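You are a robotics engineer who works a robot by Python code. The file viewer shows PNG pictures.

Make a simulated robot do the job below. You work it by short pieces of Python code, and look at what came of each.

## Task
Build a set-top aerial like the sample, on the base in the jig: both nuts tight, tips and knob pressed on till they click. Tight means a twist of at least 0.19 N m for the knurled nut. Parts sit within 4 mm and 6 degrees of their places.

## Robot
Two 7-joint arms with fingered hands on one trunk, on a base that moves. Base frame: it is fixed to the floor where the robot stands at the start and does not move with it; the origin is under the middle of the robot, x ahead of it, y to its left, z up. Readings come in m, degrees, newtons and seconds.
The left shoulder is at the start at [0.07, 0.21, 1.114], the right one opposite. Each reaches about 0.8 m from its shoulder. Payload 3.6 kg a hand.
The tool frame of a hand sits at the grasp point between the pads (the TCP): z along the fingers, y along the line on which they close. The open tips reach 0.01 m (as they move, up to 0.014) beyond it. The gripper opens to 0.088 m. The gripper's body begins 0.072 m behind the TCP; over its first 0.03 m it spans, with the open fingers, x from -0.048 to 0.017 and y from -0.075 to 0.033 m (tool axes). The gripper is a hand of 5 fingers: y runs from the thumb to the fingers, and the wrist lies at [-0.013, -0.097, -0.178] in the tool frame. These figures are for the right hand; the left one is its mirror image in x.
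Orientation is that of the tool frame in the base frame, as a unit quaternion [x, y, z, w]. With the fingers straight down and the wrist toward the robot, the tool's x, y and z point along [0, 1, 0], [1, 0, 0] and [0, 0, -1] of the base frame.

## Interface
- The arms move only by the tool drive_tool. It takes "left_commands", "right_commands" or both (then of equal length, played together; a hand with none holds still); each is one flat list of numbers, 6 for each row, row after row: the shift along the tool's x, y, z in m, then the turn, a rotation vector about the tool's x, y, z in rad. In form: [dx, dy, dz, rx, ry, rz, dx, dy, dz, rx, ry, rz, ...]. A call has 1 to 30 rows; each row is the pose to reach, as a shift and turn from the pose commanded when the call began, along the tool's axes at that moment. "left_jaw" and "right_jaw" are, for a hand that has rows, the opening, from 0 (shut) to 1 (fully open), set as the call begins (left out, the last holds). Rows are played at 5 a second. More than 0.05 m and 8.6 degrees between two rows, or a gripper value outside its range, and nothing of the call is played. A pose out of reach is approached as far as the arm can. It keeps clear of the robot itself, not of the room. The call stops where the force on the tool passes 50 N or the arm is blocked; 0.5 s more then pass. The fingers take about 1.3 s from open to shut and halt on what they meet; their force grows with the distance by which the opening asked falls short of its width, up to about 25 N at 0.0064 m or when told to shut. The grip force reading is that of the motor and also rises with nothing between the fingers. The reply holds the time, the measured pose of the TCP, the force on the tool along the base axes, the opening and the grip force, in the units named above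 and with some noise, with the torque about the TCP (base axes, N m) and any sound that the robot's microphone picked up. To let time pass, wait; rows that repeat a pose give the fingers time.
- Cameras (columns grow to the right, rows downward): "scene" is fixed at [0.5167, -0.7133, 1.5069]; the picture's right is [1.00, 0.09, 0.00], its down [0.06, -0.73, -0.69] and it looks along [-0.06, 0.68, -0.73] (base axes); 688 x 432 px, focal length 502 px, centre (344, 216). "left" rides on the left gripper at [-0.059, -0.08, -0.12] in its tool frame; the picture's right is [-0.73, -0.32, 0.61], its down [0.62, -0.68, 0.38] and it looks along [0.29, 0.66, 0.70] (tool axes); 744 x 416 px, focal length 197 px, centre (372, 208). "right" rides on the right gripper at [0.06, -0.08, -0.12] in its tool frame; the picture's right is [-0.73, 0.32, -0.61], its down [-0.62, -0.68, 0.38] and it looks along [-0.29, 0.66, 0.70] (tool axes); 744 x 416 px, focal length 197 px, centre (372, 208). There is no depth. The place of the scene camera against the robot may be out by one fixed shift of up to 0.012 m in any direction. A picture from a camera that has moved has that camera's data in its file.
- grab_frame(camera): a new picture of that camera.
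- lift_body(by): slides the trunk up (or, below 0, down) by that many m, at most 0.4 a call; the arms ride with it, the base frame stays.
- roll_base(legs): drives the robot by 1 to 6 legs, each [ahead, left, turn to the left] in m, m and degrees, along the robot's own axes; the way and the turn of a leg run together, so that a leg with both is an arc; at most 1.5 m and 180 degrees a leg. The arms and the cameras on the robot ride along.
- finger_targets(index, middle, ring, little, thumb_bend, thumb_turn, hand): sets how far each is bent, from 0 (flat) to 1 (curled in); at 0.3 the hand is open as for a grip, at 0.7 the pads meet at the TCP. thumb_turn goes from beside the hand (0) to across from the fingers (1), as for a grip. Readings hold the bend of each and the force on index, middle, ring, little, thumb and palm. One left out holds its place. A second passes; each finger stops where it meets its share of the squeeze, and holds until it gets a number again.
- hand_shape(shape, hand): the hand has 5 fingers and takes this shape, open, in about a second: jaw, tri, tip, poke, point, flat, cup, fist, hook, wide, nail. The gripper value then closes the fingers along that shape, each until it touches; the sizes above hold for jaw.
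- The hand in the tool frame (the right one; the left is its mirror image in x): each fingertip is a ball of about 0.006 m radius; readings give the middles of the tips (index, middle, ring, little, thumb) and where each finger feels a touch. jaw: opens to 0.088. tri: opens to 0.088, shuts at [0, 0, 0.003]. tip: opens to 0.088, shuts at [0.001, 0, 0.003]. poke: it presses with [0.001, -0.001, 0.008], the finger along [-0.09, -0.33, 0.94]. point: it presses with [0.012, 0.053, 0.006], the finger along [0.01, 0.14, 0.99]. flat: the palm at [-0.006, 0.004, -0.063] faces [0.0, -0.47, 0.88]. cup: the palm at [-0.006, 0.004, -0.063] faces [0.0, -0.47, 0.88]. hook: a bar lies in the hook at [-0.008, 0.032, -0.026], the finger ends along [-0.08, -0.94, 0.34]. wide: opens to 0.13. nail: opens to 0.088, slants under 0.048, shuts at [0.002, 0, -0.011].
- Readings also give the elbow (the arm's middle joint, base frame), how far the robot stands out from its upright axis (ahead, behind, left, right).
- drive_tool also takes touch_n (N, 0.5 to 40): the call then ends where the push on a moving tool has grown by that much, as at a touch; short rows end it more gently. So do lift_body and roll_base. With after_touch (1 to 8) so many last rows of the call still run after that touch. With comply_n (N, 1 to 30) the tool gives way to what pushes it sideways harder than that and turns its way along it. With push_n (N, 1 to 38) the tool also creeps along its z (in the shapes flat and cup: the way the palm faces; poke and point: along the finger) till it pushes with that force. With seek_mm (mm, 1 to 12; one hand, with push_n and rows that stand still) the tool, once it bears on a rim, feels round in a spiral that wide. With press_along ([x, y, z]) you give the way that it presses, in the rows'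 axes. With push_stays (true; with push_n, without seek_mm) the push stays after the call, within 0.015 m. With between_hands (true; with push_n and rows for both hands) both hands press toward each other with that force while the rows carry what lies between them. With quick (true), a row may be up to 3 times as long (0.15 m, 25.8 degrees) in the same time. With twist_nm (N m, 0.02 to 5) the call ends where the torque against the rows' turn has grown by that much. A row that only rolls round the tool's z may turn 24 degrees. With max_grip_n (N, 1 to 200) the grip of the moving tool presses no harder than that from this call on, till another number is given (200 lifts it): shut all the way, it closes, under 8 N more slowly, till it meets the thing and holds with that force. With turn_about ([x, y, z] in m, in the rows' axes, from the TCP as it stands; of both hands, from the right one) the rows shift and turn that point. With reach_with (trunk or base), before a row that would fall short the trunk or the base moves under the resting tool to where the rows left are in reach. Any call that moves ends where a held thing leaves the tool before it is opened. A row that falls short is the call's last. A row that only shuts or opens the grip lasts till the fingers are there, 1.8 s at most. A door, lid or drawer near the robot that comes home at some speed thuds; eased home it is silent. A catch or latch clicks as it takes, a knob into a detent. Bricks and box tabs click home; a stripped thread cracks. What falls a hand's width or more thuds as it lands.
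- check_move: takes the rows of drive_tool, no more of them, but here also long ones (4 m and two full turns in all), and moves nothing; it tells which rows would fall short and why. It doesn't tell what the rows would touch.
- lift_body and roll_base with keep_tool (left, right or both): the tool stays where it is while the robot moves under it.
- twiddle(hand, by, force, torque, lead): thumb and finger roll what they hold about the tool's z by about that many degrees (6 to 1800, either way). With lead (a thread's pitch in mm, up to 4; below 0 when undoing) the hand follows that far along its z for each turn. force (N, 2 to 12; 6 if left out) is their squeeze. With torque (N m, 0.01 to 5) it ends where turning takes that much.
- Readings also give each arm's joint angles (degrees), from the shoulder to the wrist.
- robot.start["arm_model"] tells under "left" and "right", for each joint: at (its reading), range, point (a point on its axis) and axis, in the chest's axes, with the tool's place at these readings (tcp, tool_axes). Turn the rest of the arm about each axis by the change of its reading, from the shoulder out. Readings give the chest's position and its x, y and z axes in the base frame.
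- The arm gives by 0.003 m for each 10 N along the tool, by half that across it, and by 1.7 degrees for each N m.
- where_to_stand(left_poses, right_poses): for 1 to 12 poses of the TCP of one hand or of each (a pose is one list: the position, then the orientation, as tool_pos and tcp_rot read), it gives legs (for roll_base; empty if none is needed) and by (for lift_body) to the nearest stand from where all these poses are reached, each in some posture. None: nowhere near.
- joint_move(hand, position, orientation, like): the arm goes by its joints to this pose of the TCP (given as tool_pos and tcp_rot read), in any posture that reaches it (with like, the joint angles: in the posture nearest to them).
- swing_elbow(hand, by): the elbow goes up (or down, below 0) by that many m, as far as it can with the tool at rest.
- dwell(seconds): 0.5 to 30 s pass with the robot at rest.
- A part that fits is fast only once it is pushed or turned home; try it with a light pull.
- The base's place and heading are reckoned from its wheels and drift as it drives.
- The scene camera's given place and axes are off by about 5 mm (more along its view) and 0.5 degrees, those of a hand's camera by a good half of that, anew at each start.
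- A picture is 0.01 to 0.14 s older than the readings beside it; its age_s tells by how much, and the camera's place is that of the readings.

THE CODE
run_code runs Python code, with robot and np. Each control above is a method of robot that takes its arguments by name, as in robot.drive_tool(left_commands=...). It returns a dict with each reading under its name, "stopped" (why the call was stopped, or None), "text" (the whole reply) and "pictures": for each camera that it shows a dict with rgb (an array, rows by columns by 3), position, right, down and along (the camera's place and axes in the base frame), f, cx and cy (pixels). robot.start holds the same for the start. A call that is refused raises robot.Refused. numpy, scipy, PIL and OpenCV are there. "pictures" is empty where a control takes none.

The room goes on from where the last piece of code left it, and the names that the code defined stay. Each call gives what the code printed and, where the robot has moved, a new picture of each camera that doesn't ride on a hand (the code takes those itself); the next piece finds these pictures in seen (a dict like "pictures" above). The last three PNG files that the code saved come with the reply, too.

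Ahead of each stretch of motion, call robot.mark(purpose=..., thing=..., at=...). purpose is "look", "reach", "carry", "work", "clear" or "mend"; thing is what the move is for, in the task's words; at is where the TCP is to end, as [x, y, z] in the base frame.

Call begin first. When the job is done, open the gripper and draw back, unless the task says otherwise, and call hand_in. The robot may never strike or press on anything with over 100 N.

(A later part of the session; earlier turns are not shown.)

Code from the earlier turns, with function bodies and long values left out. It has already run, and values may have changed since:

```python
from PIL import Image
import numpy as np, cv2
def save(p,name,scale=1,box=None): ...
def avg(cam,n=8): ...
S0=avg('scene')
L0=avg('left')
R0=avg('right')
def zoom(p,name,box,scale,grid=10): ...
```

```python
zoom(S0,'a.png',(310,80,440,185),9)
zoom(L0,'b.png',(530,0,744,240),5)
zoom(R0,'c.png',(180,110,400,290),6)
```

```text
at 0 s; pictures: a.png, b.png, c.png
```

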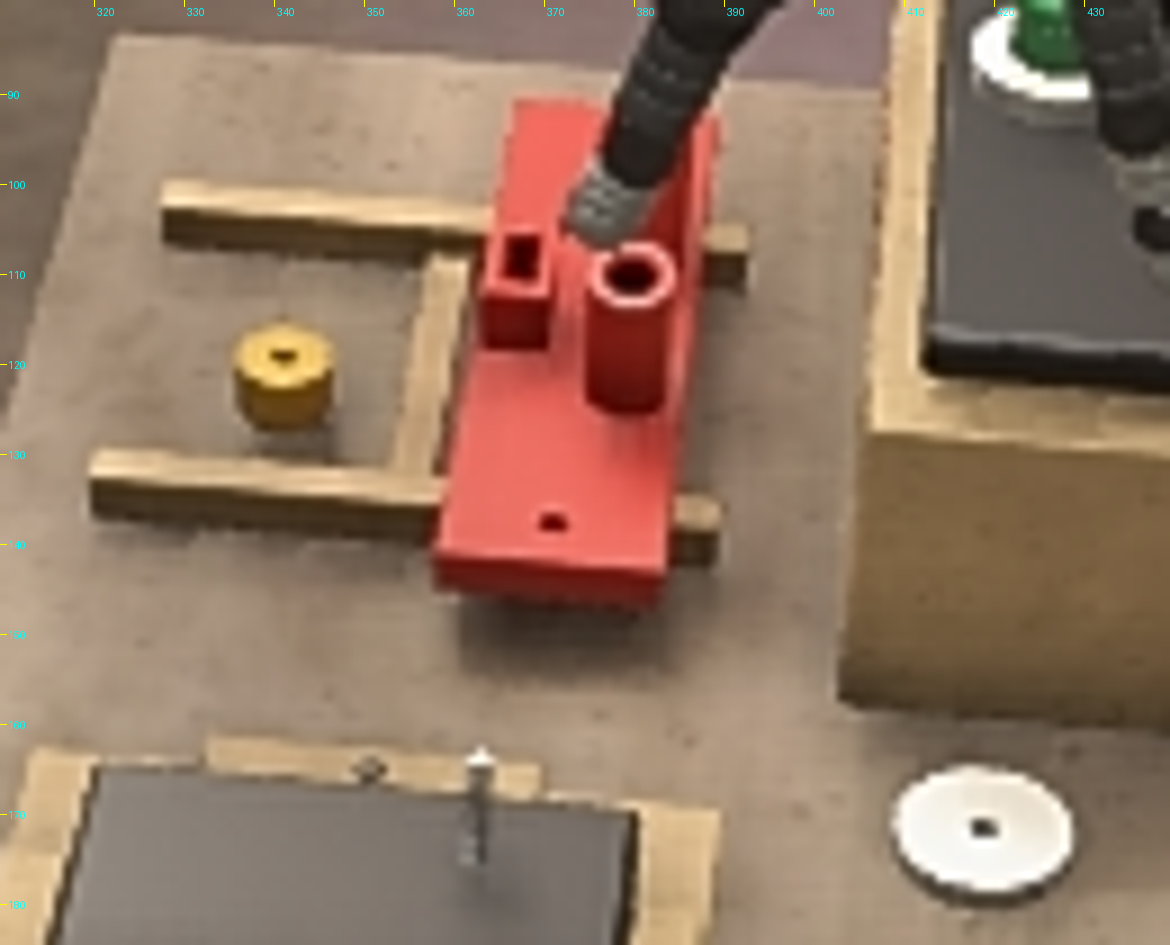

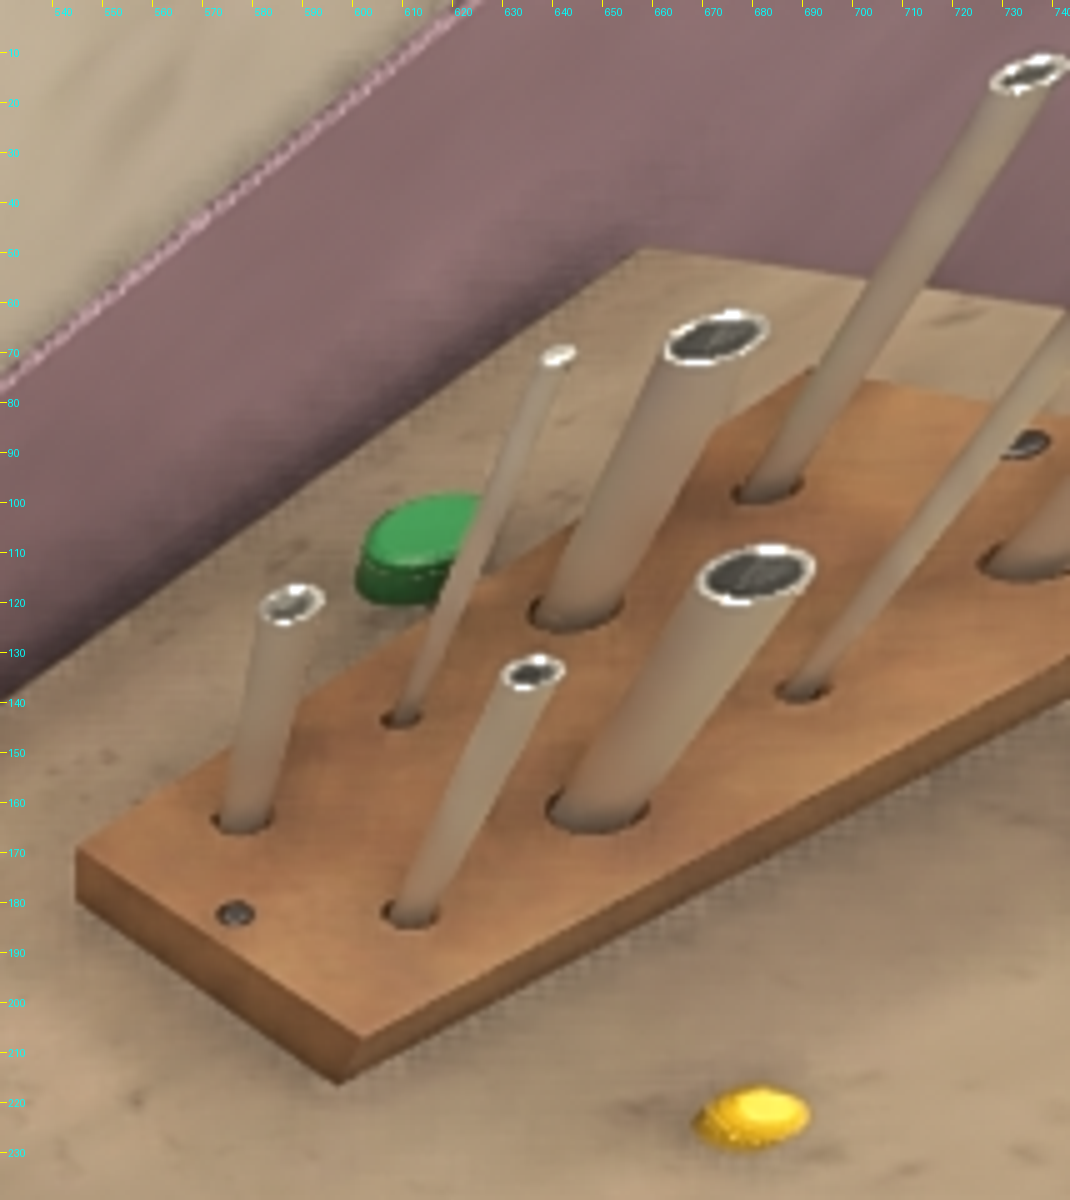

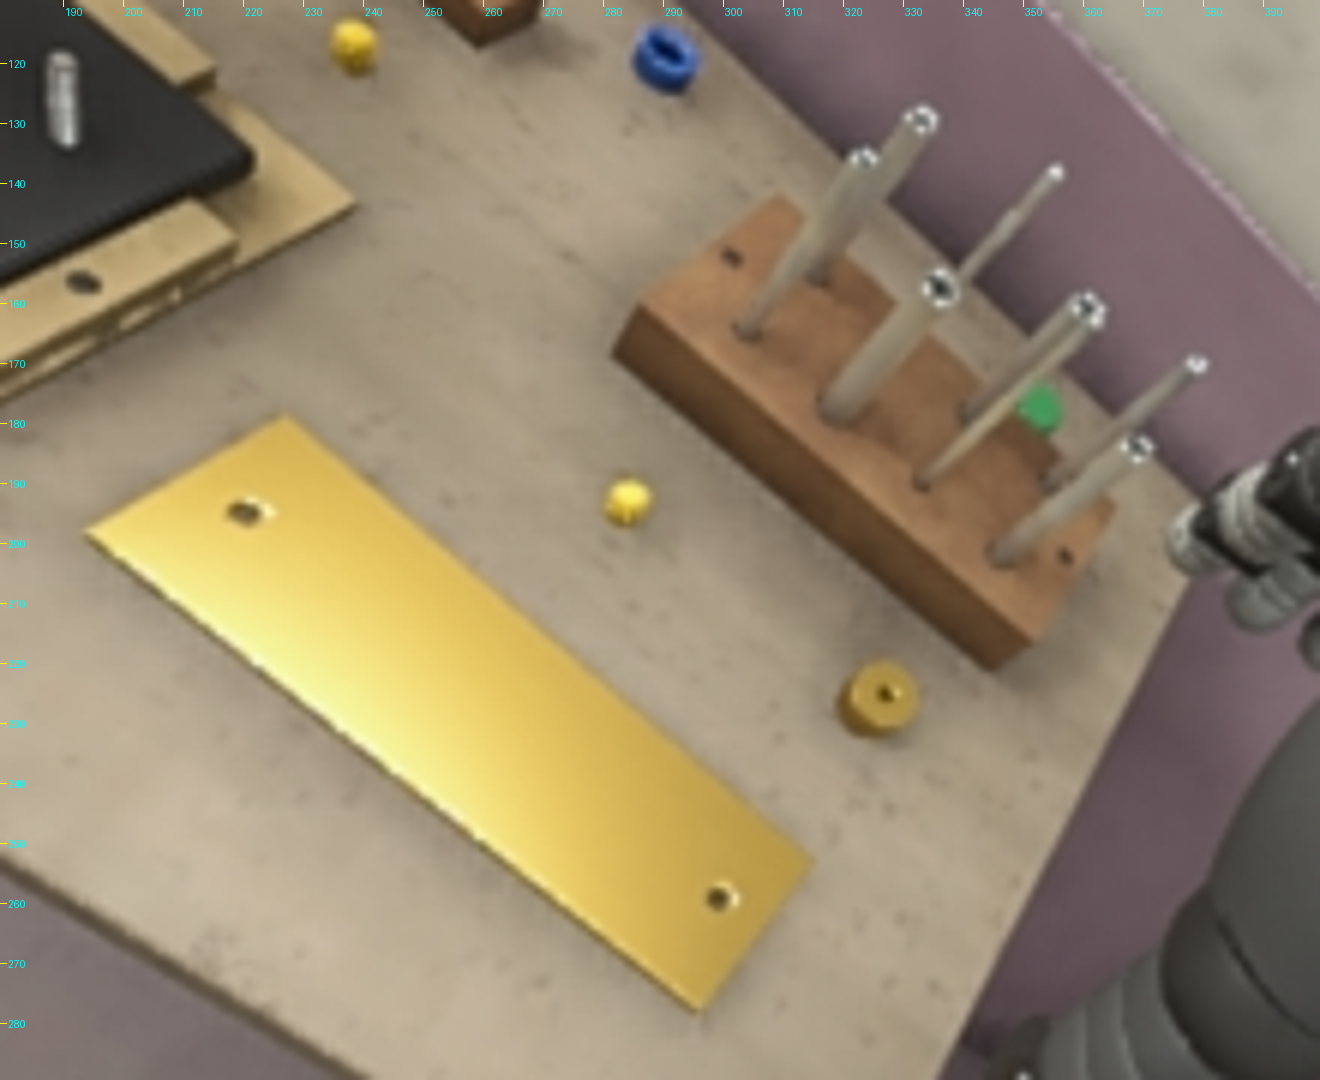

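```python
from scipy.spatial.transform import Rotation as Rot
from scipy.optimize import least_squares
np.set_printoptions(precision=4,suppress=True,linewidth=150)
VIEWS={'S0':('scene',S0),'L0':('left',L0),'R0':('right',R0)}
OBS={}
def ob(view,**pts):
    for k,v in pts.items(): OBS[(view,k)]=np.array(v,float)
ob('S0',studF=(363.4,163.9),studFb=(362.4,176.1),studN=(353.1,227.9),studNb=(352.6,238.3),spin=(325.4,193.7),spinb=(325.7,202),scrF=(351.1,165.4),scrN=(335.4,251.6),dial=(419.3,171.9),col1=(453,194.2),bNL=(290,255.4),bNR=(381.1,264.3),bFR=(390,170.1),lscr=(439.4,249.6),
 A=(407.25,275.1),B=(437.1,282),C=(404.9,304.9),D=(438.5,296.9),E=(407.6,317.6),F=(436.1,333.4),G=(402.75,353.4),H=(437.6,354.5),rs1=(415.75,301.1),rs2=(412,400.25),
 ph1=(319,284),ph2=(294,375.7),pc1=(337.3,278.7),pc2=(305,274),pc3=(311,390),pc4=(272.3,383.3),nutR=(351.3,382.7))
ob('L0',studF=(431.75,363),studFb=(440.75,360.75),studN=(553.75,312.5),spin=(526.5,405),scrF=(432.25,389.25),scrN=(605,326),col1=(406.2,252.2),bNR=(549.25,260.5),bFR=(408.75,331.5),ph1=(696.5,320),pc1=(643.25,297.5),pc2=(711.75,359.75),
 A=(636.6,134.4),B=(588.4,120.8),C=(681.2,114.8),D=(641.8,71),F=(673.2,67.6),H=(736,14.8),rs1=(577,182.8),rs2=(735,88.6))
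ob('R0',studF=(65.25,19.5),studFb=(75.5,41.75),studN=(190.25,120),studNb=(191.25,133.25),spin=(74,89.5),spinb=(81.5,103.25),scrF=(19.25,25.25),scrN=(194,157),dial=(141,23),col1=(208.5,47.5),bNR=(239.25,143.75),bNL=(144.25,196.25),bFR=(97,25.5),lscr=(263.5,107),
 ph1=(221,195.5),ph2=(299.8,259.7),pc1=(227.7,179.2),pc2=(194,198.8),pc3=(315.7,253.3),pc4=(296.5,278.7),nutR=(327.5,225.5),rs1=(302,152.8),rs2=(357.7,202.7),A=(324,136.7),B=(333.5,130.2),C=(336.7,157.8),D=(356,138.8),F=(361.2,161.5),H=(379.5,170.7),G=(369.5,184.7))
# bracket points
ob('S0',bh1=(310+553/9,80+522/9),sock1=(310+631/9,80+274/9),bc1=(310+668/9,80+567/9),bc2=(310+435/9,80+555/9),slot=(310+520/9,80+260/9))
ob('L0',bh1=(250+901/7,255+874/7),sock1=(250+643/7,255+906/7),bc1=(250+912/7,255+716/7),bc2=(250+986/7,255+1003/7),slot=(250+631/7,255+1083/7))
CAL={'scene':np.zeros(6),'left':np.zeros(6),'right':np.zeros(6)}
def campose(p,cam,cal=None):
    c=CAL[cam] if cal is None else cal
    R=np.array([p['right'],p['down'],p['along']]).T
    U,_,Vt=np.linalg.svd(R); R=U@Vt
    return np.array(p['position'])+R@c[:3], R@Rot.from_rotvec(c[3:6]).as_matrix()
def proj(p,cam,X,cal=None):
    o,R=campose(p,cam,cal); q=(np.asarray(X)-o)@R
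    return np.stack([p['cx']+p['f']*q[...,0]/q[...,2],p['cy']+p['f']*q[...,1]/q[...,2]],-1)
def ray(p,cam,uv):
    o,R=campose(p,cam); d=R@np.array([(uv[0]-p['cx'])/p['f'],(uv[1]-p['cy'])/p['f'],1]); return o,d/np.linalg.norm(d)
def onz(v,uv,z):
    cam,p=VIEWS[v]; o,d=ray(p,cam,uv); return o+d*(z-o[2])/d[2]
def tri(lst):
    A=np.zeros((3,3));b=np.zeros(3)
    for v,uv in lst:
        cam,p=VIEWS[v];o,d=ray(p,cam,uv);M=np.eye(3)-np.outer(d,d);A+=M;b+=M@o
    return np.linalg.solve(A,b)
PTS={}
def BA(verbose=True,extra=None):
    names=[k for k in dict.fromkeys(k for v,k in OBS) if sum(1 for (v,kk) in OBS if kk==k)>1]
    X0=[tri([(v,uv) for (v,kk),uv in OBS.items() if kk==k]) for k in names]
    cams=['scene','left','right']; idx={k:i for i,k in enumerate(names)}
    byv={v:[(idx[k],uv) for (vv,k),uv in OBS.items() if vv==v and k in idx] for v in VIEWS}
    byv={v:(np.array([a for a,b in l]),np.array([b for a,b in l])) for v,l in byv.items() if l}
    vs=[v for v in byv if VIEWS[v][0]!='scene']
    n=len(names)
    def res(x):
        cal={c:x[6*i:6*i+6] for i,c in enumerate(cams)}; X=x[18:18+3*n].reshape(-1,3); dv=x[18+3*n:].reshape(-1,6); r=[]
        for v,(ii,uv) in byv.items():
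            cam,p=VIEWS[v]; c=cal[cam]+(dv[vs.index(v)] if v in vs else 0)
            r.append(((proj(p,cam,X[ii],c)-uv)/0.5).ravel())
        r.append(cal['scene']/np.array([.008]*3+[.008]*3))
        for c in cams[1:]: r.append(cal[c]/np.array([.002]*3+[.004]*3))
        r.append((dv/np.array([.0003]*3+[.0012]*3)).ravel())
        if extra: r.append(np.array(extra(dict(zip(names,X)),cal)))
        return np.concatenate(r)
    s=least_squares(res,np.concatenate([CAL[c] for c in cams]+X0+[np.zeros(6*len(vs))]),loss='soft_l1',f_scale=2,x_scale=0.001)
    for i,c in enumerate(cams): CAL[c]=s.x[6*i:6*i+6]
    X=s.x[18:18+3*n].reshape(-1,3)
    for k,x in zip(names,X):
        PTS[k]=x
        if verbose: print(k,x,{v:np.round(proj(VIEWS[v][1],VIEWS[v][0],x)-uv,1).tolist() for (v,kk),uv in OBS.items() if kk==k})
    print(CAL, s.cost)
BA()
```

```text
studF [0.4864 0.0558 0.8326] {'S0': [0.0, 0.4], 'L0': [-0.1, 0.0], 'R0': [-0.1, -0.3]}
studFb [0.485  0.0536 0.8043] {'S0': [-0.1, -0.6], 'L0': [-0.0, -0.3], 'R0': [-0.1, 0.2]}
studN [ 0.4794 -0.1142  0.8311] {'S0': [0.4, -0.7], 'L0': [-0.1, -0.1], 'R0': [-0.1, 0.5]}
studNb [ 0.4785 -0.1157  0.803 ] {'S0': [0.1, -0.2], 'R0': [-0.0, 0.1]}
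spin [ 0.4191 -0.0274  0.8254] {'S0': [0.2, -0.1], 'L0': [-0.0, -0.1], 'R0': [-0.1, 0.0]}
spinb [ 0.4189 -0.0275  0.8032] {'S0': [0.1, -0.3], 'R0': [-0.0, 0.1]}
scrF [0.4594 0.089  0.7983] {'S0': [0.1, 0.2], 'L0': [0.0, -0.1], 'R0': [-0.1, -0.2]}
scrN [ 0.4501 -0.1464  0.7985] {'S0': [0.2, -0.0], 'L0': [-0.1, -0.0], 'R0': [-0.1, -0.0]}
dial [0.6036 0.0924 0.7892] {'S0': [0.0, -0.1], 'R0': [-0.0, -0.0]}
col1 [0.669  0.0259 0.7932] {'S0': [-0.3, 0.1], 'L0': [-0.4, 0.0], 'R0': [0.2, -0.0]}
bNL [ 0.3676 -0.1538  0.7873] {'S0': [-0.1, 0.1], 'R0': [-0.0, -0.1]}
bNR [ 0.5323 -0.1585  0.7856] {'S0': [-0.4, 0.3], 'L0': [-0.2, -0.1], 'R0': [0.0, -0.3]}
bFR [0.5416 0.0947 0.7871] {'S0': [-0.1, -0.0], 'L0': [-0.1, -0.2], 'R0': [-0.1, -0.0]}
lscr [ 0.6352 -0.1277  0.8013] {'S0': [-0.0, 0.1], 'R0': [-0.0, -0.2]}
A [ 0.5681 -0.2729  0.9127] {'S0': [-0.1, 0.1], 'L0': [-0.1, 0.1], 'R0': [0.1, -0.2]}
B [ 0.612  -0.2748  0.9041] {'S0': [-0.0, 0.0], 'L0': [-0.1, 0.2], 'R0': [0.3, -0.1]}
C [ 0.5664 -0.3129  0.8965] {'S0': [-0.1, -0.1], 'L0': [-0.2, 0.1], 'R0': [0.1, 0.1]}
D [ 0.6091 -0.3172  0.9283] {'S0': [-0.0, -0.0], 'L0': [-0.1, 0.3], 'R0': [0.4, -0.1]}
F [ 0.6088 -0.3546  0.8965] {'S0': [-0.0, 0.0], 'L0': [-0.1, 0.2], 'R0': [0.1, -0.1]}
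G [ 0.5636 -0.3923  0.9041] {'S0': [-0.0, 0.0], 'R0': [0.0, -0.1]}
H [ 0.6072 -0.3943  0.9126] {'S0': [0.1, -0.0], 'L0': [-0.2, 0.2], 'R0': [0.1, 0.0]}
rs1 [ 0.5909 -0.2515  0.8172] {'S0': [0.2, -0.1], 'L0': [0.0, 0.1], 'R0': [-0.1, 0.0]}
rs2 [ 0.5839 -0.4156  0.8179] {'S0': [-0.0, -0.1], 'L0': [-0.2, 0.1], 'R0': [0.1, 0.2]}
ph1 [ 0.428  -0.2118  0.7871] {'S0': [0.1, 0.3], 'L0': [-0.1, -0.1], 'R0': [-0.2, -0.3]}
ph2 [ 0.4111 -0.3806  0.7873] {'S0': [-0.0, 0.0], 'R0': [0.0, -0.1]}
pc1 [ 0.4583 -0.1975  0.7867] {'S0': [0.1, 0.2], 'L0': [-0.1, -0.1], 'R0': [-0.3, -0.3]}
pc2 [ 0.4007 -0.1922  0.7864] {'S0': [0.0, 0.2], 'L0': [-0.2, 0.1], 'R0': [0.1, -0.2]}
pc3 [ 0.4391 -0.3998  0.786 ] {'S0': [-0.2, 0.1], 'R0': [0.0, -0.3]}
pc4 [ 0.3808 -0.3946  0.7861] {'S0': [0.0, -0.0], 'R0': [0.0, -0.0]}
nutR [ 0.4979 -0.3881  0.797 ] {'S0': [0.1, -0.1], 'R0': [0.0, 0.2]}
bh1 [0.4976 0.1744 0.8075] {'S0': [0.1, -0.0], 'L0': [-0.0, 0.0]}
sock1 [0.5124 0.22   0.8494] {'S0': [-0.0, 0.0], 'L0': [-0.1, -0.1]}
bc1 [0.5253 0.1565 0.8094] {'S0': [-0.4, 0.1], 'L0': [-0.2, -0.2]}
bc2 [0.4695 0.1631 0.8042] {'S0': [0.1, -0.0], 'L0': [-0.0, 0.0]}
slot [0.4839 0.2614 0.8231] {'S0': [0.1, -0.0], 'L0': [-0.0, -0.0]}
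{'scene': array([-0.0002,  0.0042,  0.0067, -0.0024, -0.0023, -0.0019]), 'left': array([ 0.0014,  0.0002,  0.0035,  0.0005, -0.0017,  0.002 ]), 'right': array([ 0.0017, -0.0004, -0.0044,  0.0022,  0.0007, -0.0004])} 13.116538233899753
at 0 s; pictures: none, as the robot has not moved
```

```python
print('table',tri([('S0',(403,157.7)),('L0',(384.8,326))]),tri([('R0',(281.7,169)),('L0',(597.6,216.8))]),tri([('R0',(345,222)),('S0',(379.8,411.8))]))
zt=0.783
for n,uv in dict(edge1=(322,83.3),edge2=(222,432),back1=(475,163),back2=(494,420)).items(): print(n,onz('S0',uv,zt))
print('tip1',tri([('S0',(407.1,248.3)),('L0',(499,249)),('R0',(239,117.5))]))
print('tip2',tri([('S0',(358.8,322.5)),('L0',(680.5,223.5)),('R0',(284.5,193.8))]))
print('col2',tri([('S0',(463,274.8)),('L0',(487.5,189)),('R0',(291,118))]))
print('knob',tri([('S0',(461.3,383.3)),('R0',(353.3,178))]),onz('S0',(461.3,383.3),0.80))
print('nutL',onz('S0',(341.5,119.6),0.797))
print('E',onz('S0',(407.6,317.6),0.9283))
print('loopblock top',tri([('S0',(441,233)),('R0',(256,90.5)),('L0',(466,222))]))
print('sample knob',tri([('S0',(427,77)),('L0',(291.5,333.7))]))
print('sample nut',tri([('S0',(459.9,99.8)),('L0',(313,282.5))]))
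print('sample nut2',tri([('S0',(458.3,57.5)),('L0',(264.3,319))]))
print('sample base corner',tri([('S0',(413,117)),('L0',(343.5,325))]))
zoom(S0,'a.png',(260,265,380,400),8)
zoom(L0,'b.png',(390,170,520,270),9)
zoom(R0,'c.png',(220,30,310,135),10)
```

```text
table [0.5697 0.1417 0.7841] [ 0.5496 -0.2426  0.7823] [ 0.5417 -0.4216  0.7838]
edge1 [0.3568 0.4223 0.783 ]
edge2 [ 0.3236 -0.4695  0.783 ]
back1 [0.725  0.1388 0.783 ]
back2 [ 0.703  -0.4188  0.783 ]
tip1 [ 0.579  -0.1186  0.7884]
tip2 [ 0.5016 -0.2819  0.7889]
col2 [ 0.675  -0.1742  0.7943]
knob [ 0.6568 -0.3768  0.8001] [ 0.6572 -0.3763  0.8   ]
nutL [0.4238 0.2506 0.797 ]
E [ 0.5676 -0.3533  0.9283]
loopblock top [ 0.6349 -0.1063  0.8229]
sample knob [0.6079 0.2523 0.9181]
sample nut [0.6755 0.1899 0.9072]
sample nut2 [0.6843 0.3682 0.904 ]
sample base corner [0.582  0.1591 0.8805]
at 0 s; pictures: a.png, b.png, c.png
```

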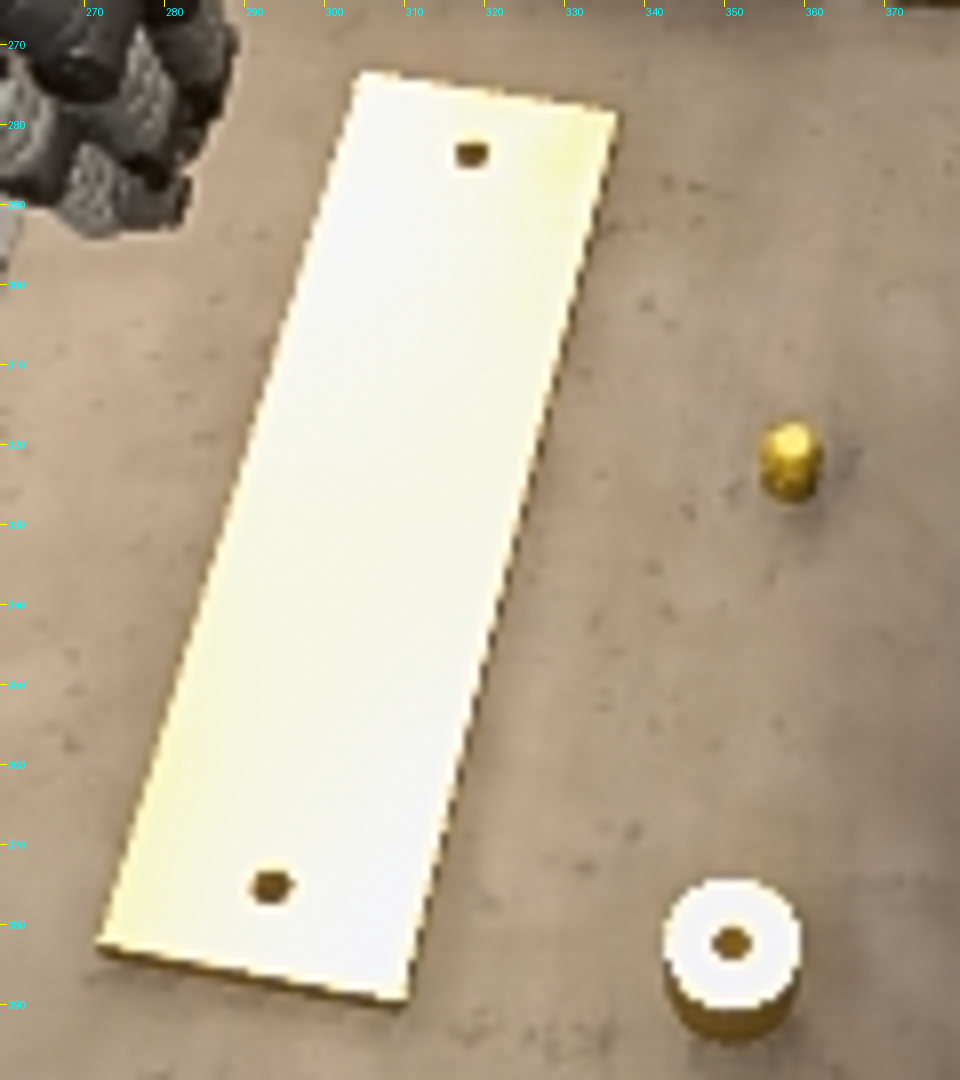

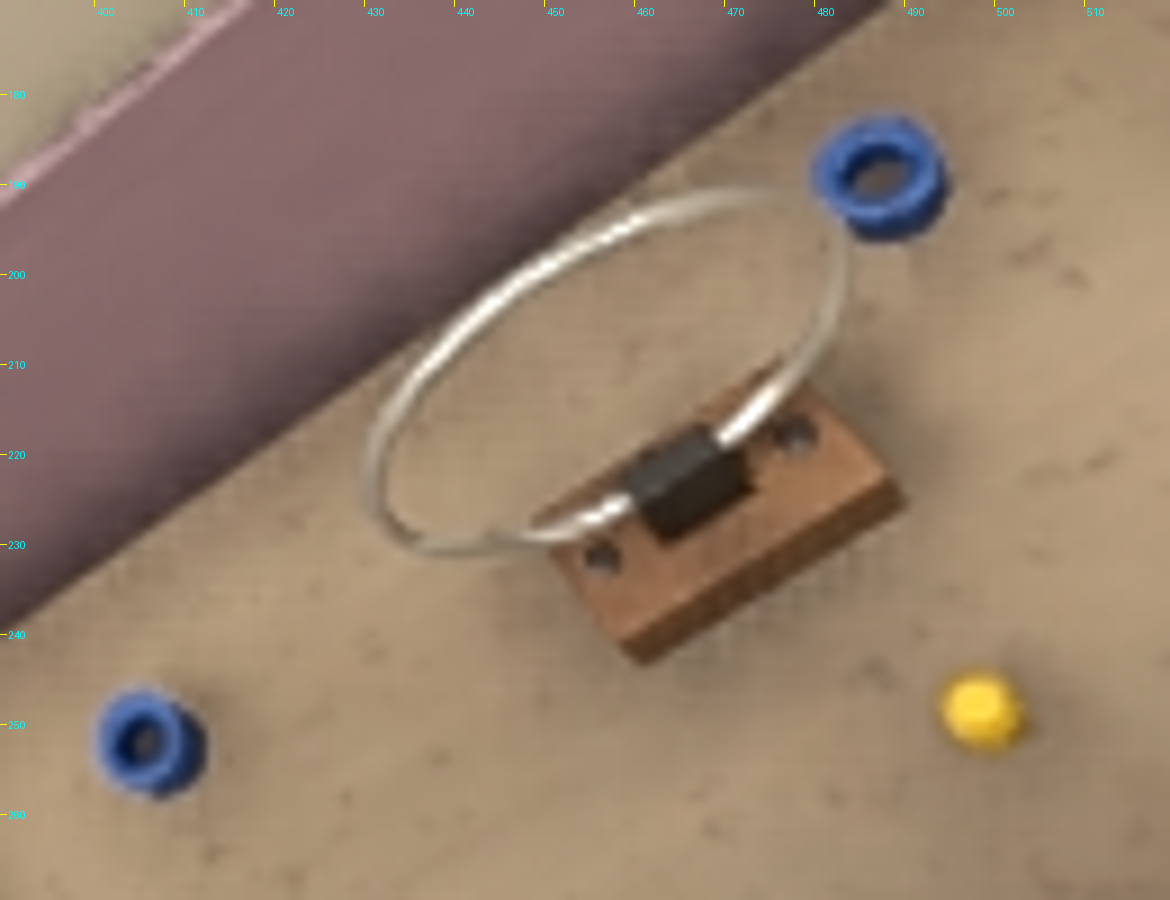

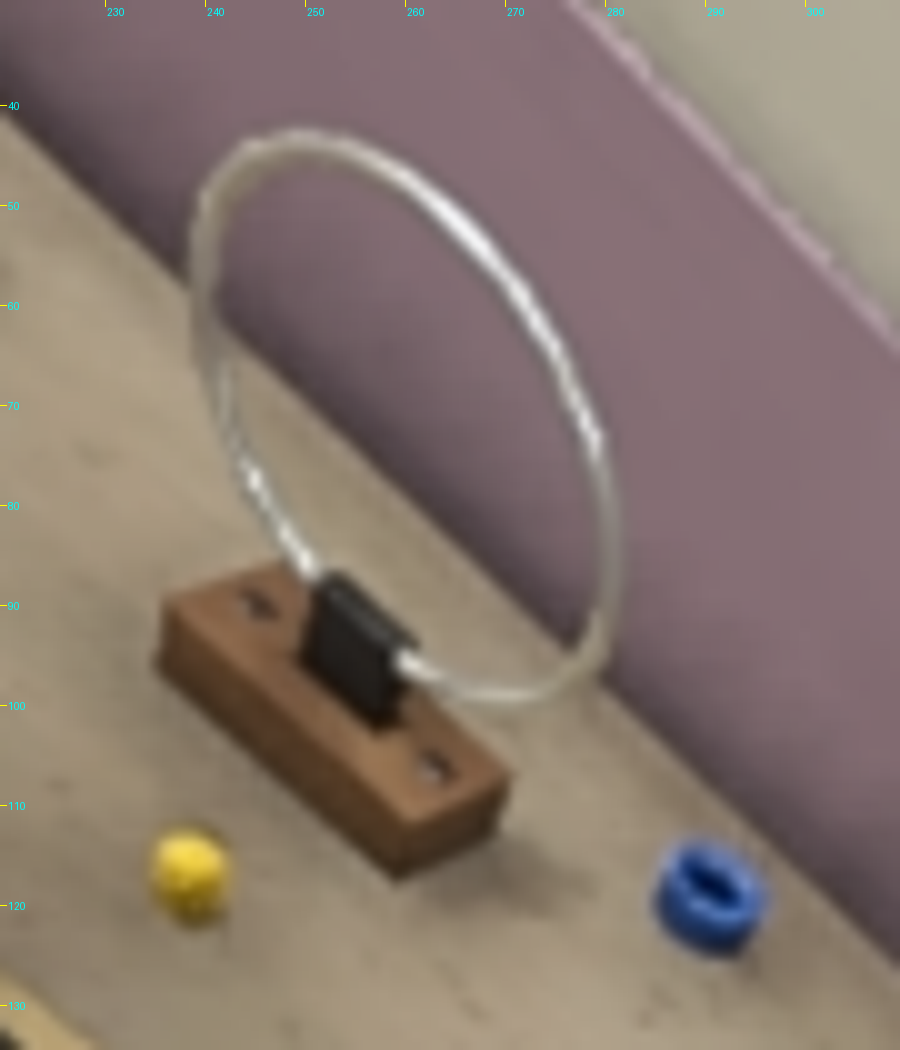

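```python
from scipy.spatial.transform import Slerp
import time
ST=dict(robot.start)
RB=np.array([[0,1,0],[1,0,0],[0,0,-1.]]).T
def Rz(a): return Rot.from_euler('z',a,degrees=True).as_matrix()
def Rx(a): return Rot.from_euler('x',a,degrees=True).as_matrix()
def Ry(a): return Rot.from_euler('y',a,degrees=True).as_matrix()
def down(yaw=0): return Rz(yaw)@RB
def upd(r):
    global ST
    ST.update({k:v for k,v in r.items() if k!='pictures'}); return r
def pose(h): return np.array(ST[h+'_tool_pos'],float),Rot.from_quat(ST[h+'_tcp_rot']).as_matrix()
def ang(A,B): return np.degrees(np.linalg.norm(Rot.from_matrix(A.T@B).as_rotvec()))
def dense(p0,R0,wps,blend=0.04):
    P=[p0]+[np.array(w[0],float) for w in wps]; Rs=[R0]
    for w in wps: Rs.append(Rs[-1] if len(w)<2 or w[1] is None else w[1])
    n=len(P)-1; t=np.linspace(0,n,200*n+1)
    X=np.stack([np.interp(t,range(n+1),np.array(P)[:,k]) for k in range(3)],1)
    for i in range(1,n):
        la=np.linalg.norm(P[i]-P[i-1]); lb=np.linalg.norm(P[i+1]-P[i])
        if la<1e-6 or lb<1e-6: continue
        b=min(blend,la*.45,lb*.45); ta=i-b/la; tb=i+b/lb
        a=P[i]+(P[i-1]-P[i])*b/la; c=P[i]+(P[i+1]-P[i])*b/lb
        m=(t>=ta)&(t<=tb); u=np.interp(t[m],[ta,i,tb],[0,.5,1])[:,None]
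        X[m]=(1-u)**2*a+2*u*(1-u)*P[i]+u*u*c
    return X,Slerp(range(n+1),Rot.from_matrix(np.array(Rs)))(t)
def plan(h,wps,v=0.18,w=32,blend=0.04,n=None):
    p0,R0=pose(h); X,Q=dense(p0,R0,wps,blend)
    dt=np.maximum(np.linalg.norm(np.diff(X,axis=0),axis=1)/v,np.degrees((Q[:-1].inv()*Q[1:]).magnitude())/w)+1e-9
    s=np.r_[0,np.cumsum(dt)]; T=s[-1]
    if n is None: n=int(min(30,max(1,np.ceil((T+min(0.5,T))/0.2))))
    ta=min(0.6,n*0.1); tt=np.linspace(0,n*0.2,1001); vel=np.minimum(1,np.minimum(tt,n*0.2-tt)/ta); cs=np.cumsum(vel); cs/=cs[-1]
    ss=np.interp(np.arange(1,n+1)*0.2,tt,cs)*T; ii=np.interp(ss,s,np.arange(len(s)))
    rows=[]
    for f in ii:
        i=min(int(f),len(s)-2); u=f-i; x=X[i]*(1-u)+X[i+1]*u; q=Q[i]*Rot.from_rotvec((Q[i].inv()*Q[i+1]).as_rotvec()*u)
        rows.append(np.r_[R0.T@(x-p0),Rot.from_matrix(R0.T@q.as_matrix()).as_rotvec()])
    return np.array(rows)
def flat(r): return [float(x) for x in np.asarray(r).ravel()]
def show(h,r=None):
    p,R=pose(h); e=Rot.from_matrix(R@RB.T).as_euler('zxy',degrees=True)
    print(h,'t',ST['time_s'],'p',p,'yaw,rx,ry',np.round(e,2),'F',ST[h+'_wrist_force'],'T',ST[h+'_wrist_torque'],'open',ST[h+'_opening'],'grip',ST[h+'_finger_force'],ST[h+'_finger forces'],'q',ST[h+'_joint angles'])
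    if r is not None:
        if r.get('stopped'): print('STOPPED',r['stopped'])
        for l in r['text'].split('\n'):
            if not (l.startswith(('left_','right_','time_s','trunk','robot x','stands','chest'))): print('  >',l)
def go(h,wps,jaw=None,v=0.18,w=32,blend=0.04,hold=0,n=None,quiet=False,**kw):
    rows=plan(h,wps,v,w,blend,n)
    if hold: rows=np.vstack([rows]+[rows[-1:]]*hold)
    a={h+'_commands':flat(rows)}
    if jaw is not None: a[h+'_jaw']=float(jaw)
    r=upd(robot.drive_tool(**a,**kw))
    if not quiet: show(h,r)
    return r
def go2(wl,wr,jl=None,jr=None,v=0.18,w=32,blend=0.04,**kw):
    n=max(len(plan('left',wl,v,w,blend)),len(plan('right',wr,v,w,blend)))
    a=dict(left_commands=flat(plan('left',wl,v,w,blend,n)),right_commands=flat(plan('right',wr,v,w,blend,n)))
    if jl is not None: a['left_jaw']=float(jl)
    if jr is not None: a['right_jaw']=float(jr)
    r=upd(robot.drive_tool(**a,**kw)); show('left'); show('right',r); return r
def still(h,n=1,jaw=None,**kw):
    a={h+'_commands':[0.]*6*n}
    if jaw is not None: a[h+'_jaw']=float(jaw)
    r=upd(robot.drive_tool(**a,**kw)); show(h,r); return r
def chk(h,wps):
    p0,R0=pose(h); rows=[np.r_[R0.T@(np.array(p)-p0),Rot.from_matrix(R0.T@R).as_rotvec()] for p,R in wps]
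    r=robot.check_move(**{h+'_commands':flat(rows)}); print(h,r['text']); return r
def mark(purpose,thing,at): robot.mark(purpose=purpose,thing=thing,at=[round(float(x),4) for x in at])
ps=[robot.grab_frame(camera='right')['pictures']['right'] for i in range(6)]
print(np.array([np.r_[p['position'],p['along']] for p in ps]))
print(robot.grab_frame(camera='right')['text'])
chk('right',[((0.42,-0.296,0.85),down(-5.7)),((0.42,-0.296,0.787),down(-5.7)),((0.42,-0.296,0.86),down(-5.7)),((0.483,-0.03,0.86),down(-2.4)),((0.483,-0.03,0.805),down(-2.4))])
chk('right',[((0.61,-0.355,0.95),down(0)),((0.61,-0.355,0.89),down(0)),((0.657,-0.377,0.79),down(0)),((0.675,-0.174,0.79),down(0)),((0.635,-0.106,0.89),down(0)),((0.5,0.02,0.95),Rx(-12)@down(0)),((0.5,-0.08,0.95),Rx(12)@down(0))])
chk('left',[((0.5,0.26,0.95),down(0)),((0.5,0.26,0.805),down(0)),((0.483,-0.03,0.86),down(-2.4)),((0.483,-0.03,0.81),down(-2.4)),((0.6,0.09,0.79),down(0)),((0.67,0.026,0.79),down(0)),((0.5,0.02,0.95),Rx(-12)@down(0))])
```

```text
[[ 0.2823 -0.3131  1.154   0.6553 -0.2901 -0.6974]
 [ 0.2823 -0.3131  1.154   0.6553 -0.2901 -0.6974]
 [ 0.2823 -0.3131  1.154   0.6553 -0.2901 -0.6974]
 [ 0.2823 -0.3131  1.154   0.6553 -0.2901 -0.6974]
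 [ 0.2823 -0.3131  1.154   0.6553 -0.2901 -0.6974]
 [ 0.2823 -0.3131  1.154   0.6553 -0.2901 -0.6974]]
taken
right every row is in reach
right fingertips at the last pose, as now bent (base frame): [[0.53, -0.026, 0.806], [0.531, -0.04, 0.805], [0.53, -0.054, 0.808], [0.527, -0.067, 0.824], [0.431, -0.027, 0.807]]
right right hand would fall short: row 6, 7 (row 6: the arm would meet the other arm; short by 0.168 m and 10.0 degrees; another posture of the arm reaches the last pose; with reach_with the robot looks for a place from which the rows are in reach)
right fingertips at the last pose, as now bent (base frame): [[0.547, -0.074, 0.953], [0.548, -0.087, 0.949], [0.548, -0.102, 0.949], [0.546, -0.118, 0.962], [0.448, -0.079, 0.952]]
left every row is in reach
left fingertips at the last pose, as now bent (base frame): [[0.548, 0.017, 0.95], [0.549, 0.03, 0.947], [0.549, 0.045, 0.947], [0.547, 0.061, 0.959], [0.449, 0.022, 0.95]]
at 0 s; pictures: scene
```

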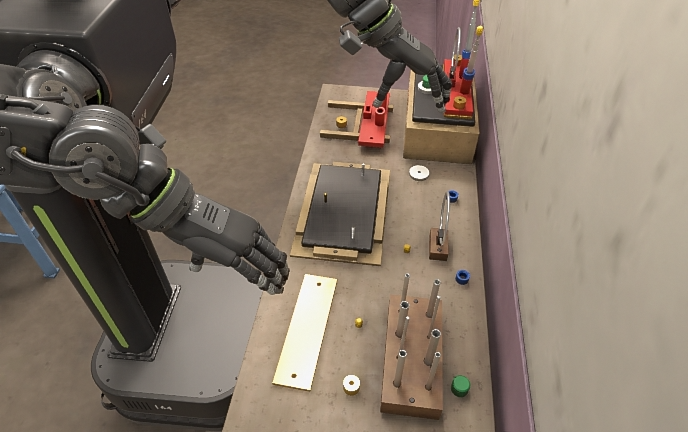

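```python
mark('reach','brass plate (right hand), red bracket (left hand)',(0.42,-0.296,0.83))
r=upd(robot.hand_shape(shape='nail',hand='right')); print(ST['right_fingertips'],ST['right_opening'])
go2([((0.50,0.16,1.03),down(-2)),((0.49,0.26,0.95),down(-5))],[((0.4197,-0.296,0.83),down(-5.7))],jr=0.80)
print(ST['right_fingertips'],ST['right_bend'])
S1=avg('scene');L1=avg('left');R1=avg('right')
save(L1,'l.png',2);save(R1,'r.png',2);zoom(S1,'a.png',(390,0,510,170),8)
```

```text
[[-0.0005, 0.0495, 0.0021], [-0.0078, -0.0026, -0.0354], [-0.0213, -0.0069, -0.0425], [-0.0311, -0.0072, -0.0458], [0.0004, -0.0505, 0.0016]] 0.0881
left t 4.7 p [0.4891 0.261  0.9493] yaw,rx,ry [-4.87  0.08 -0.08] F [-0.1, -1.0, 0.3] T [0.03, -0.02, -0.01] open 0.0876 grip 0.1 [0.0, 0.0, 0.0, 0.0, 0.0, 0.0] q [120.9, 69.8, -122.2, 124.7, 65.7, -58.5, 57.7]
right t 4.7 p [ 0.4182 -0.2943  0.8309] yaw,rx,ry [-5.59  0.08  0.08] F [0.1, 0.3, 0.1] T [-0.01, 0.01, 0.02] open 0.0707 grip 0.0 [0.1, 0.0, 0.0, 0.0, 0.1, 0.1] q [3.2, 70.3, -18.3, 134.8, 35.2, -72.1, 57.4]
  > left joints allow a turn about the tool's z of: [120.0, -80.0]
  > right joints allow a turn about the tool's z of: [10.0, -110.0]
[[0.0006, 0.0413, 0.0034], [-0.007, -0.003, -0.0404], [-0.0213, -0.0055, -0.0453], [-0.0309, -0.0062, -0.0528], [0.0004, -0.0416, 0.002]] [0.38, 0.93, 0.95, 0.96, 0.4, 0.99]
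at 5 s; pictures: scene, l.png, r.png, a.png
```

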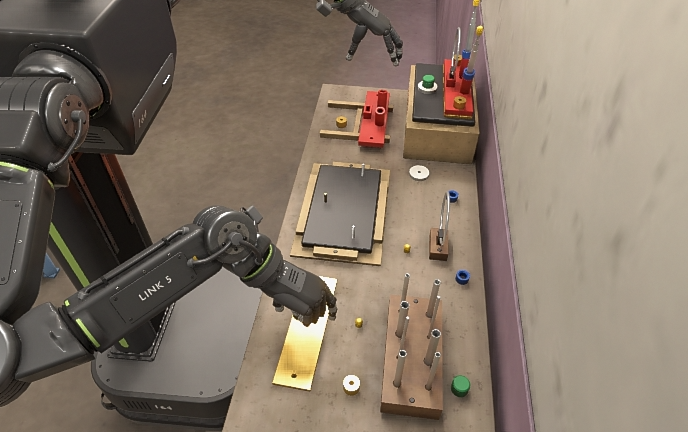

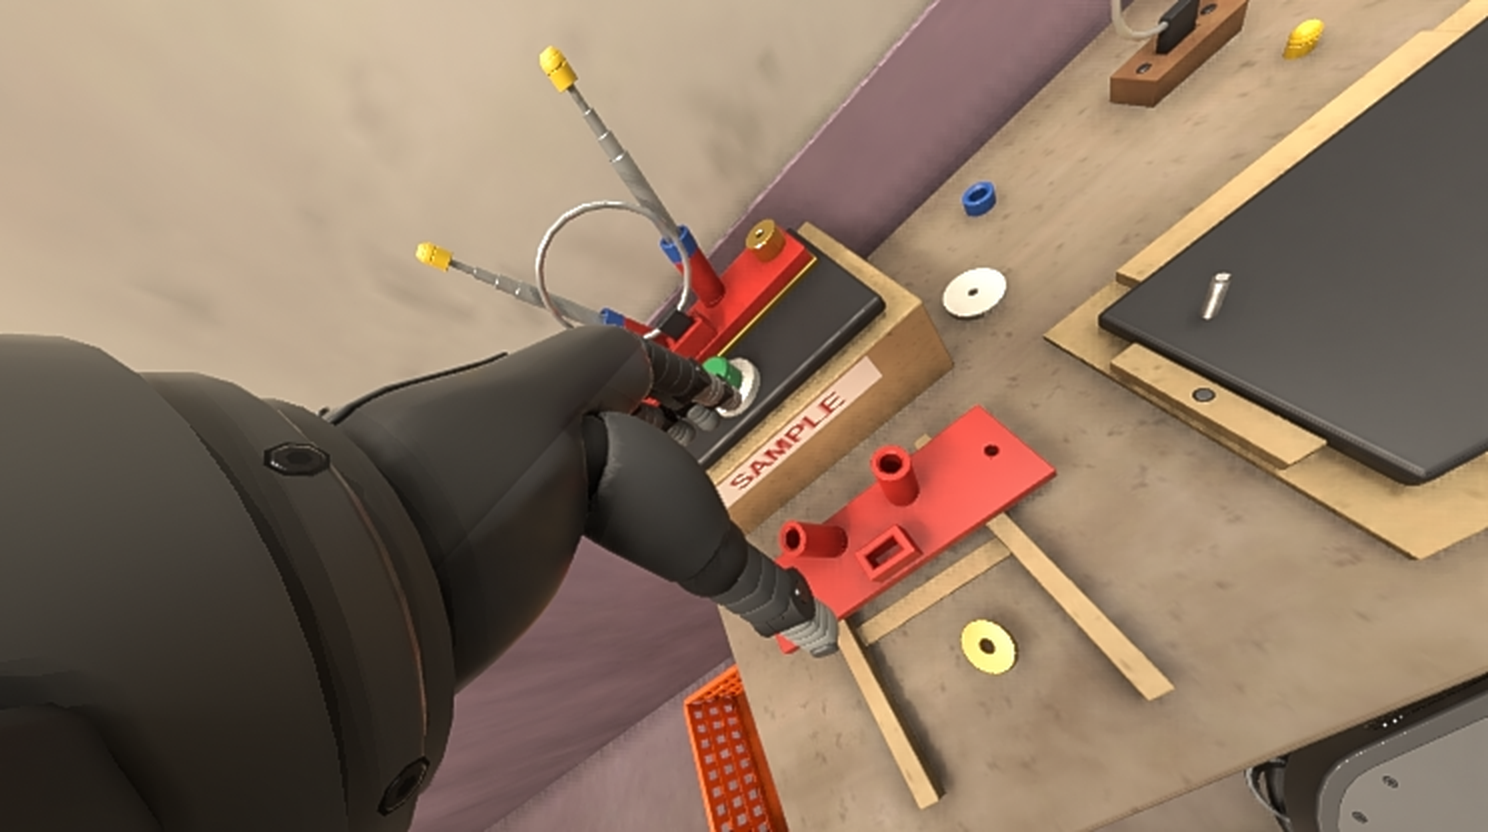

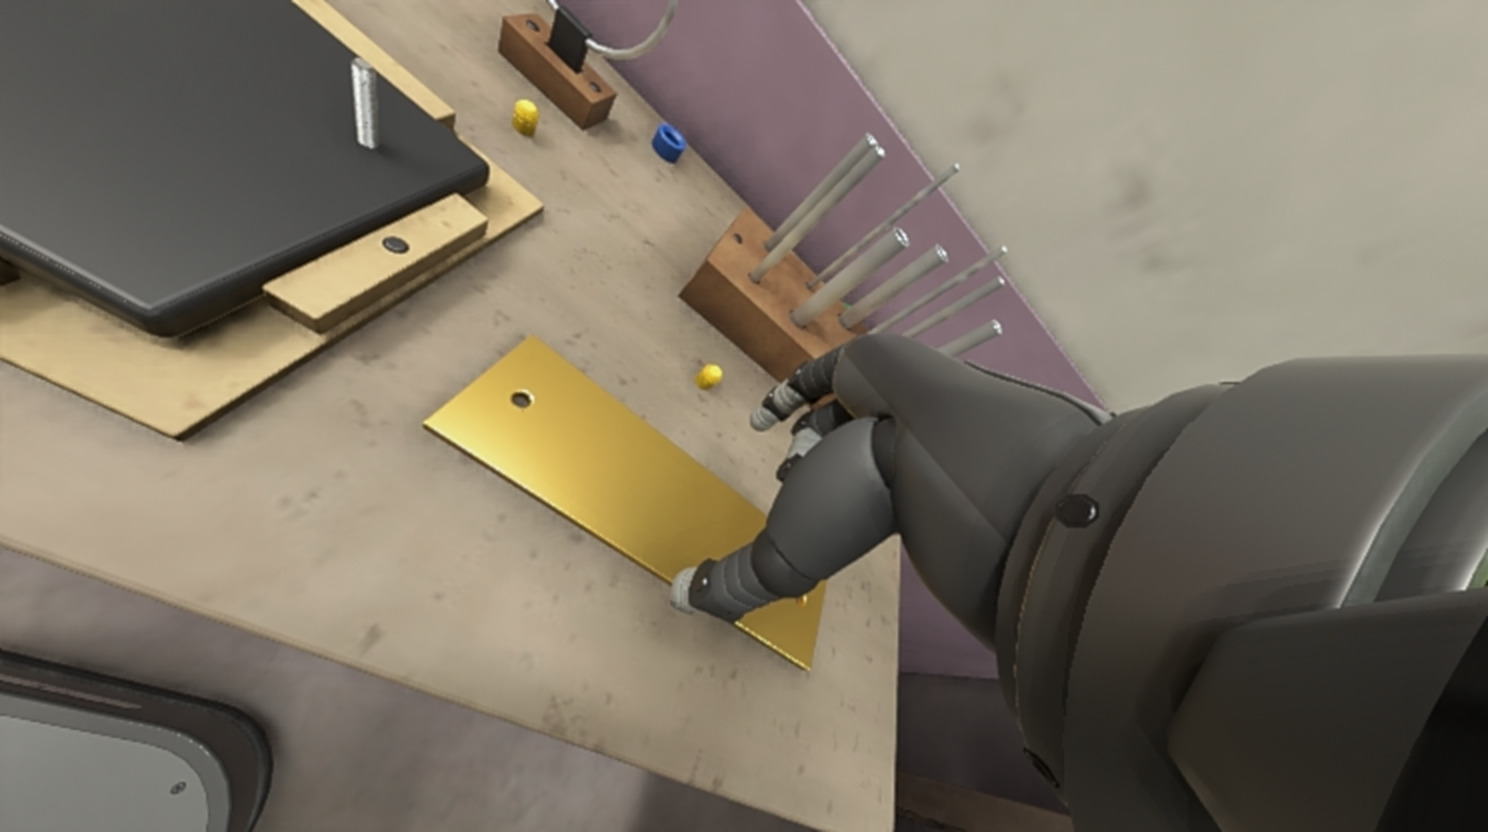

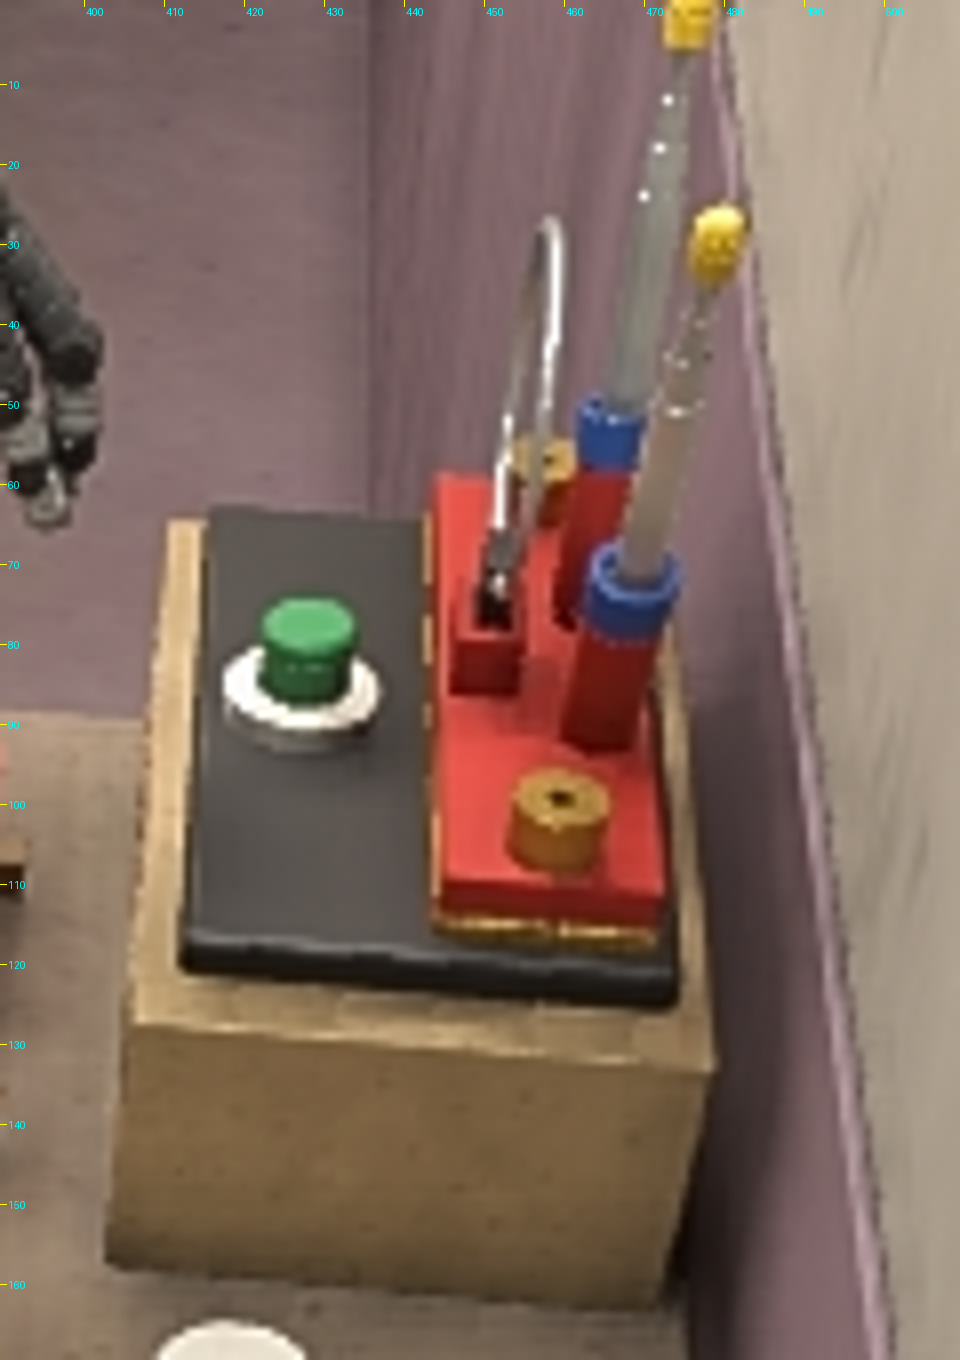

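```python
VIEWS['S1']=('scene',S1);VIEWS['L1']=('left',L1);VIEWS['R1']=('right',R1)
for h,P0,P1 in (('left',L0,L1),('right',R0,R1)):
    for P,st in ((P0,robot.start),(P1,ST)):
        p=np.array(st[h+'_tool_pos']);R=Rot.from_quat(st[h+'_tcp_rot']).as_matrix()
        print(h,R.T@(P['position']-p),R.T@P['right'],R.T@P['down'],R.T@P['along'])
zoom(L1,'a.png',(195,10,455,230),5)
zoom(L1,'b.png',(370,80,640,345),5)
zoom(R1,'c.png',(160,0,520,230),4)
```

```text
left [-0.0579 -0.0795 -0.1214] [-0.7264 -0.3224  0.6072] [ 0.6238 -0.68    0.3853] [0.2886 0.6586 0.695 ]
left [-0.0612 -0.0782 -0.1206] [-0.7261 -0.3223  0.6075] [ 0.6236 -0.681   0.3841] [0.2899 0.6577 0.6953]
right [ 0.0581 -0.0807 -0.1204] [-0.7258  0.3237 -0.6069] [-0.6246 -0.6799  0.3843] [-0.2882  0.6581  0.6955]
right [ 0.059  -0.0798 -0.1201] [-0.7273  0.3188 -0.608 ] [-0.6206 -0.6837  0.384 ] [-0.2933  0.6565  0.695 ]
at 5 s; pictures: a.png, b.png, c.png
```

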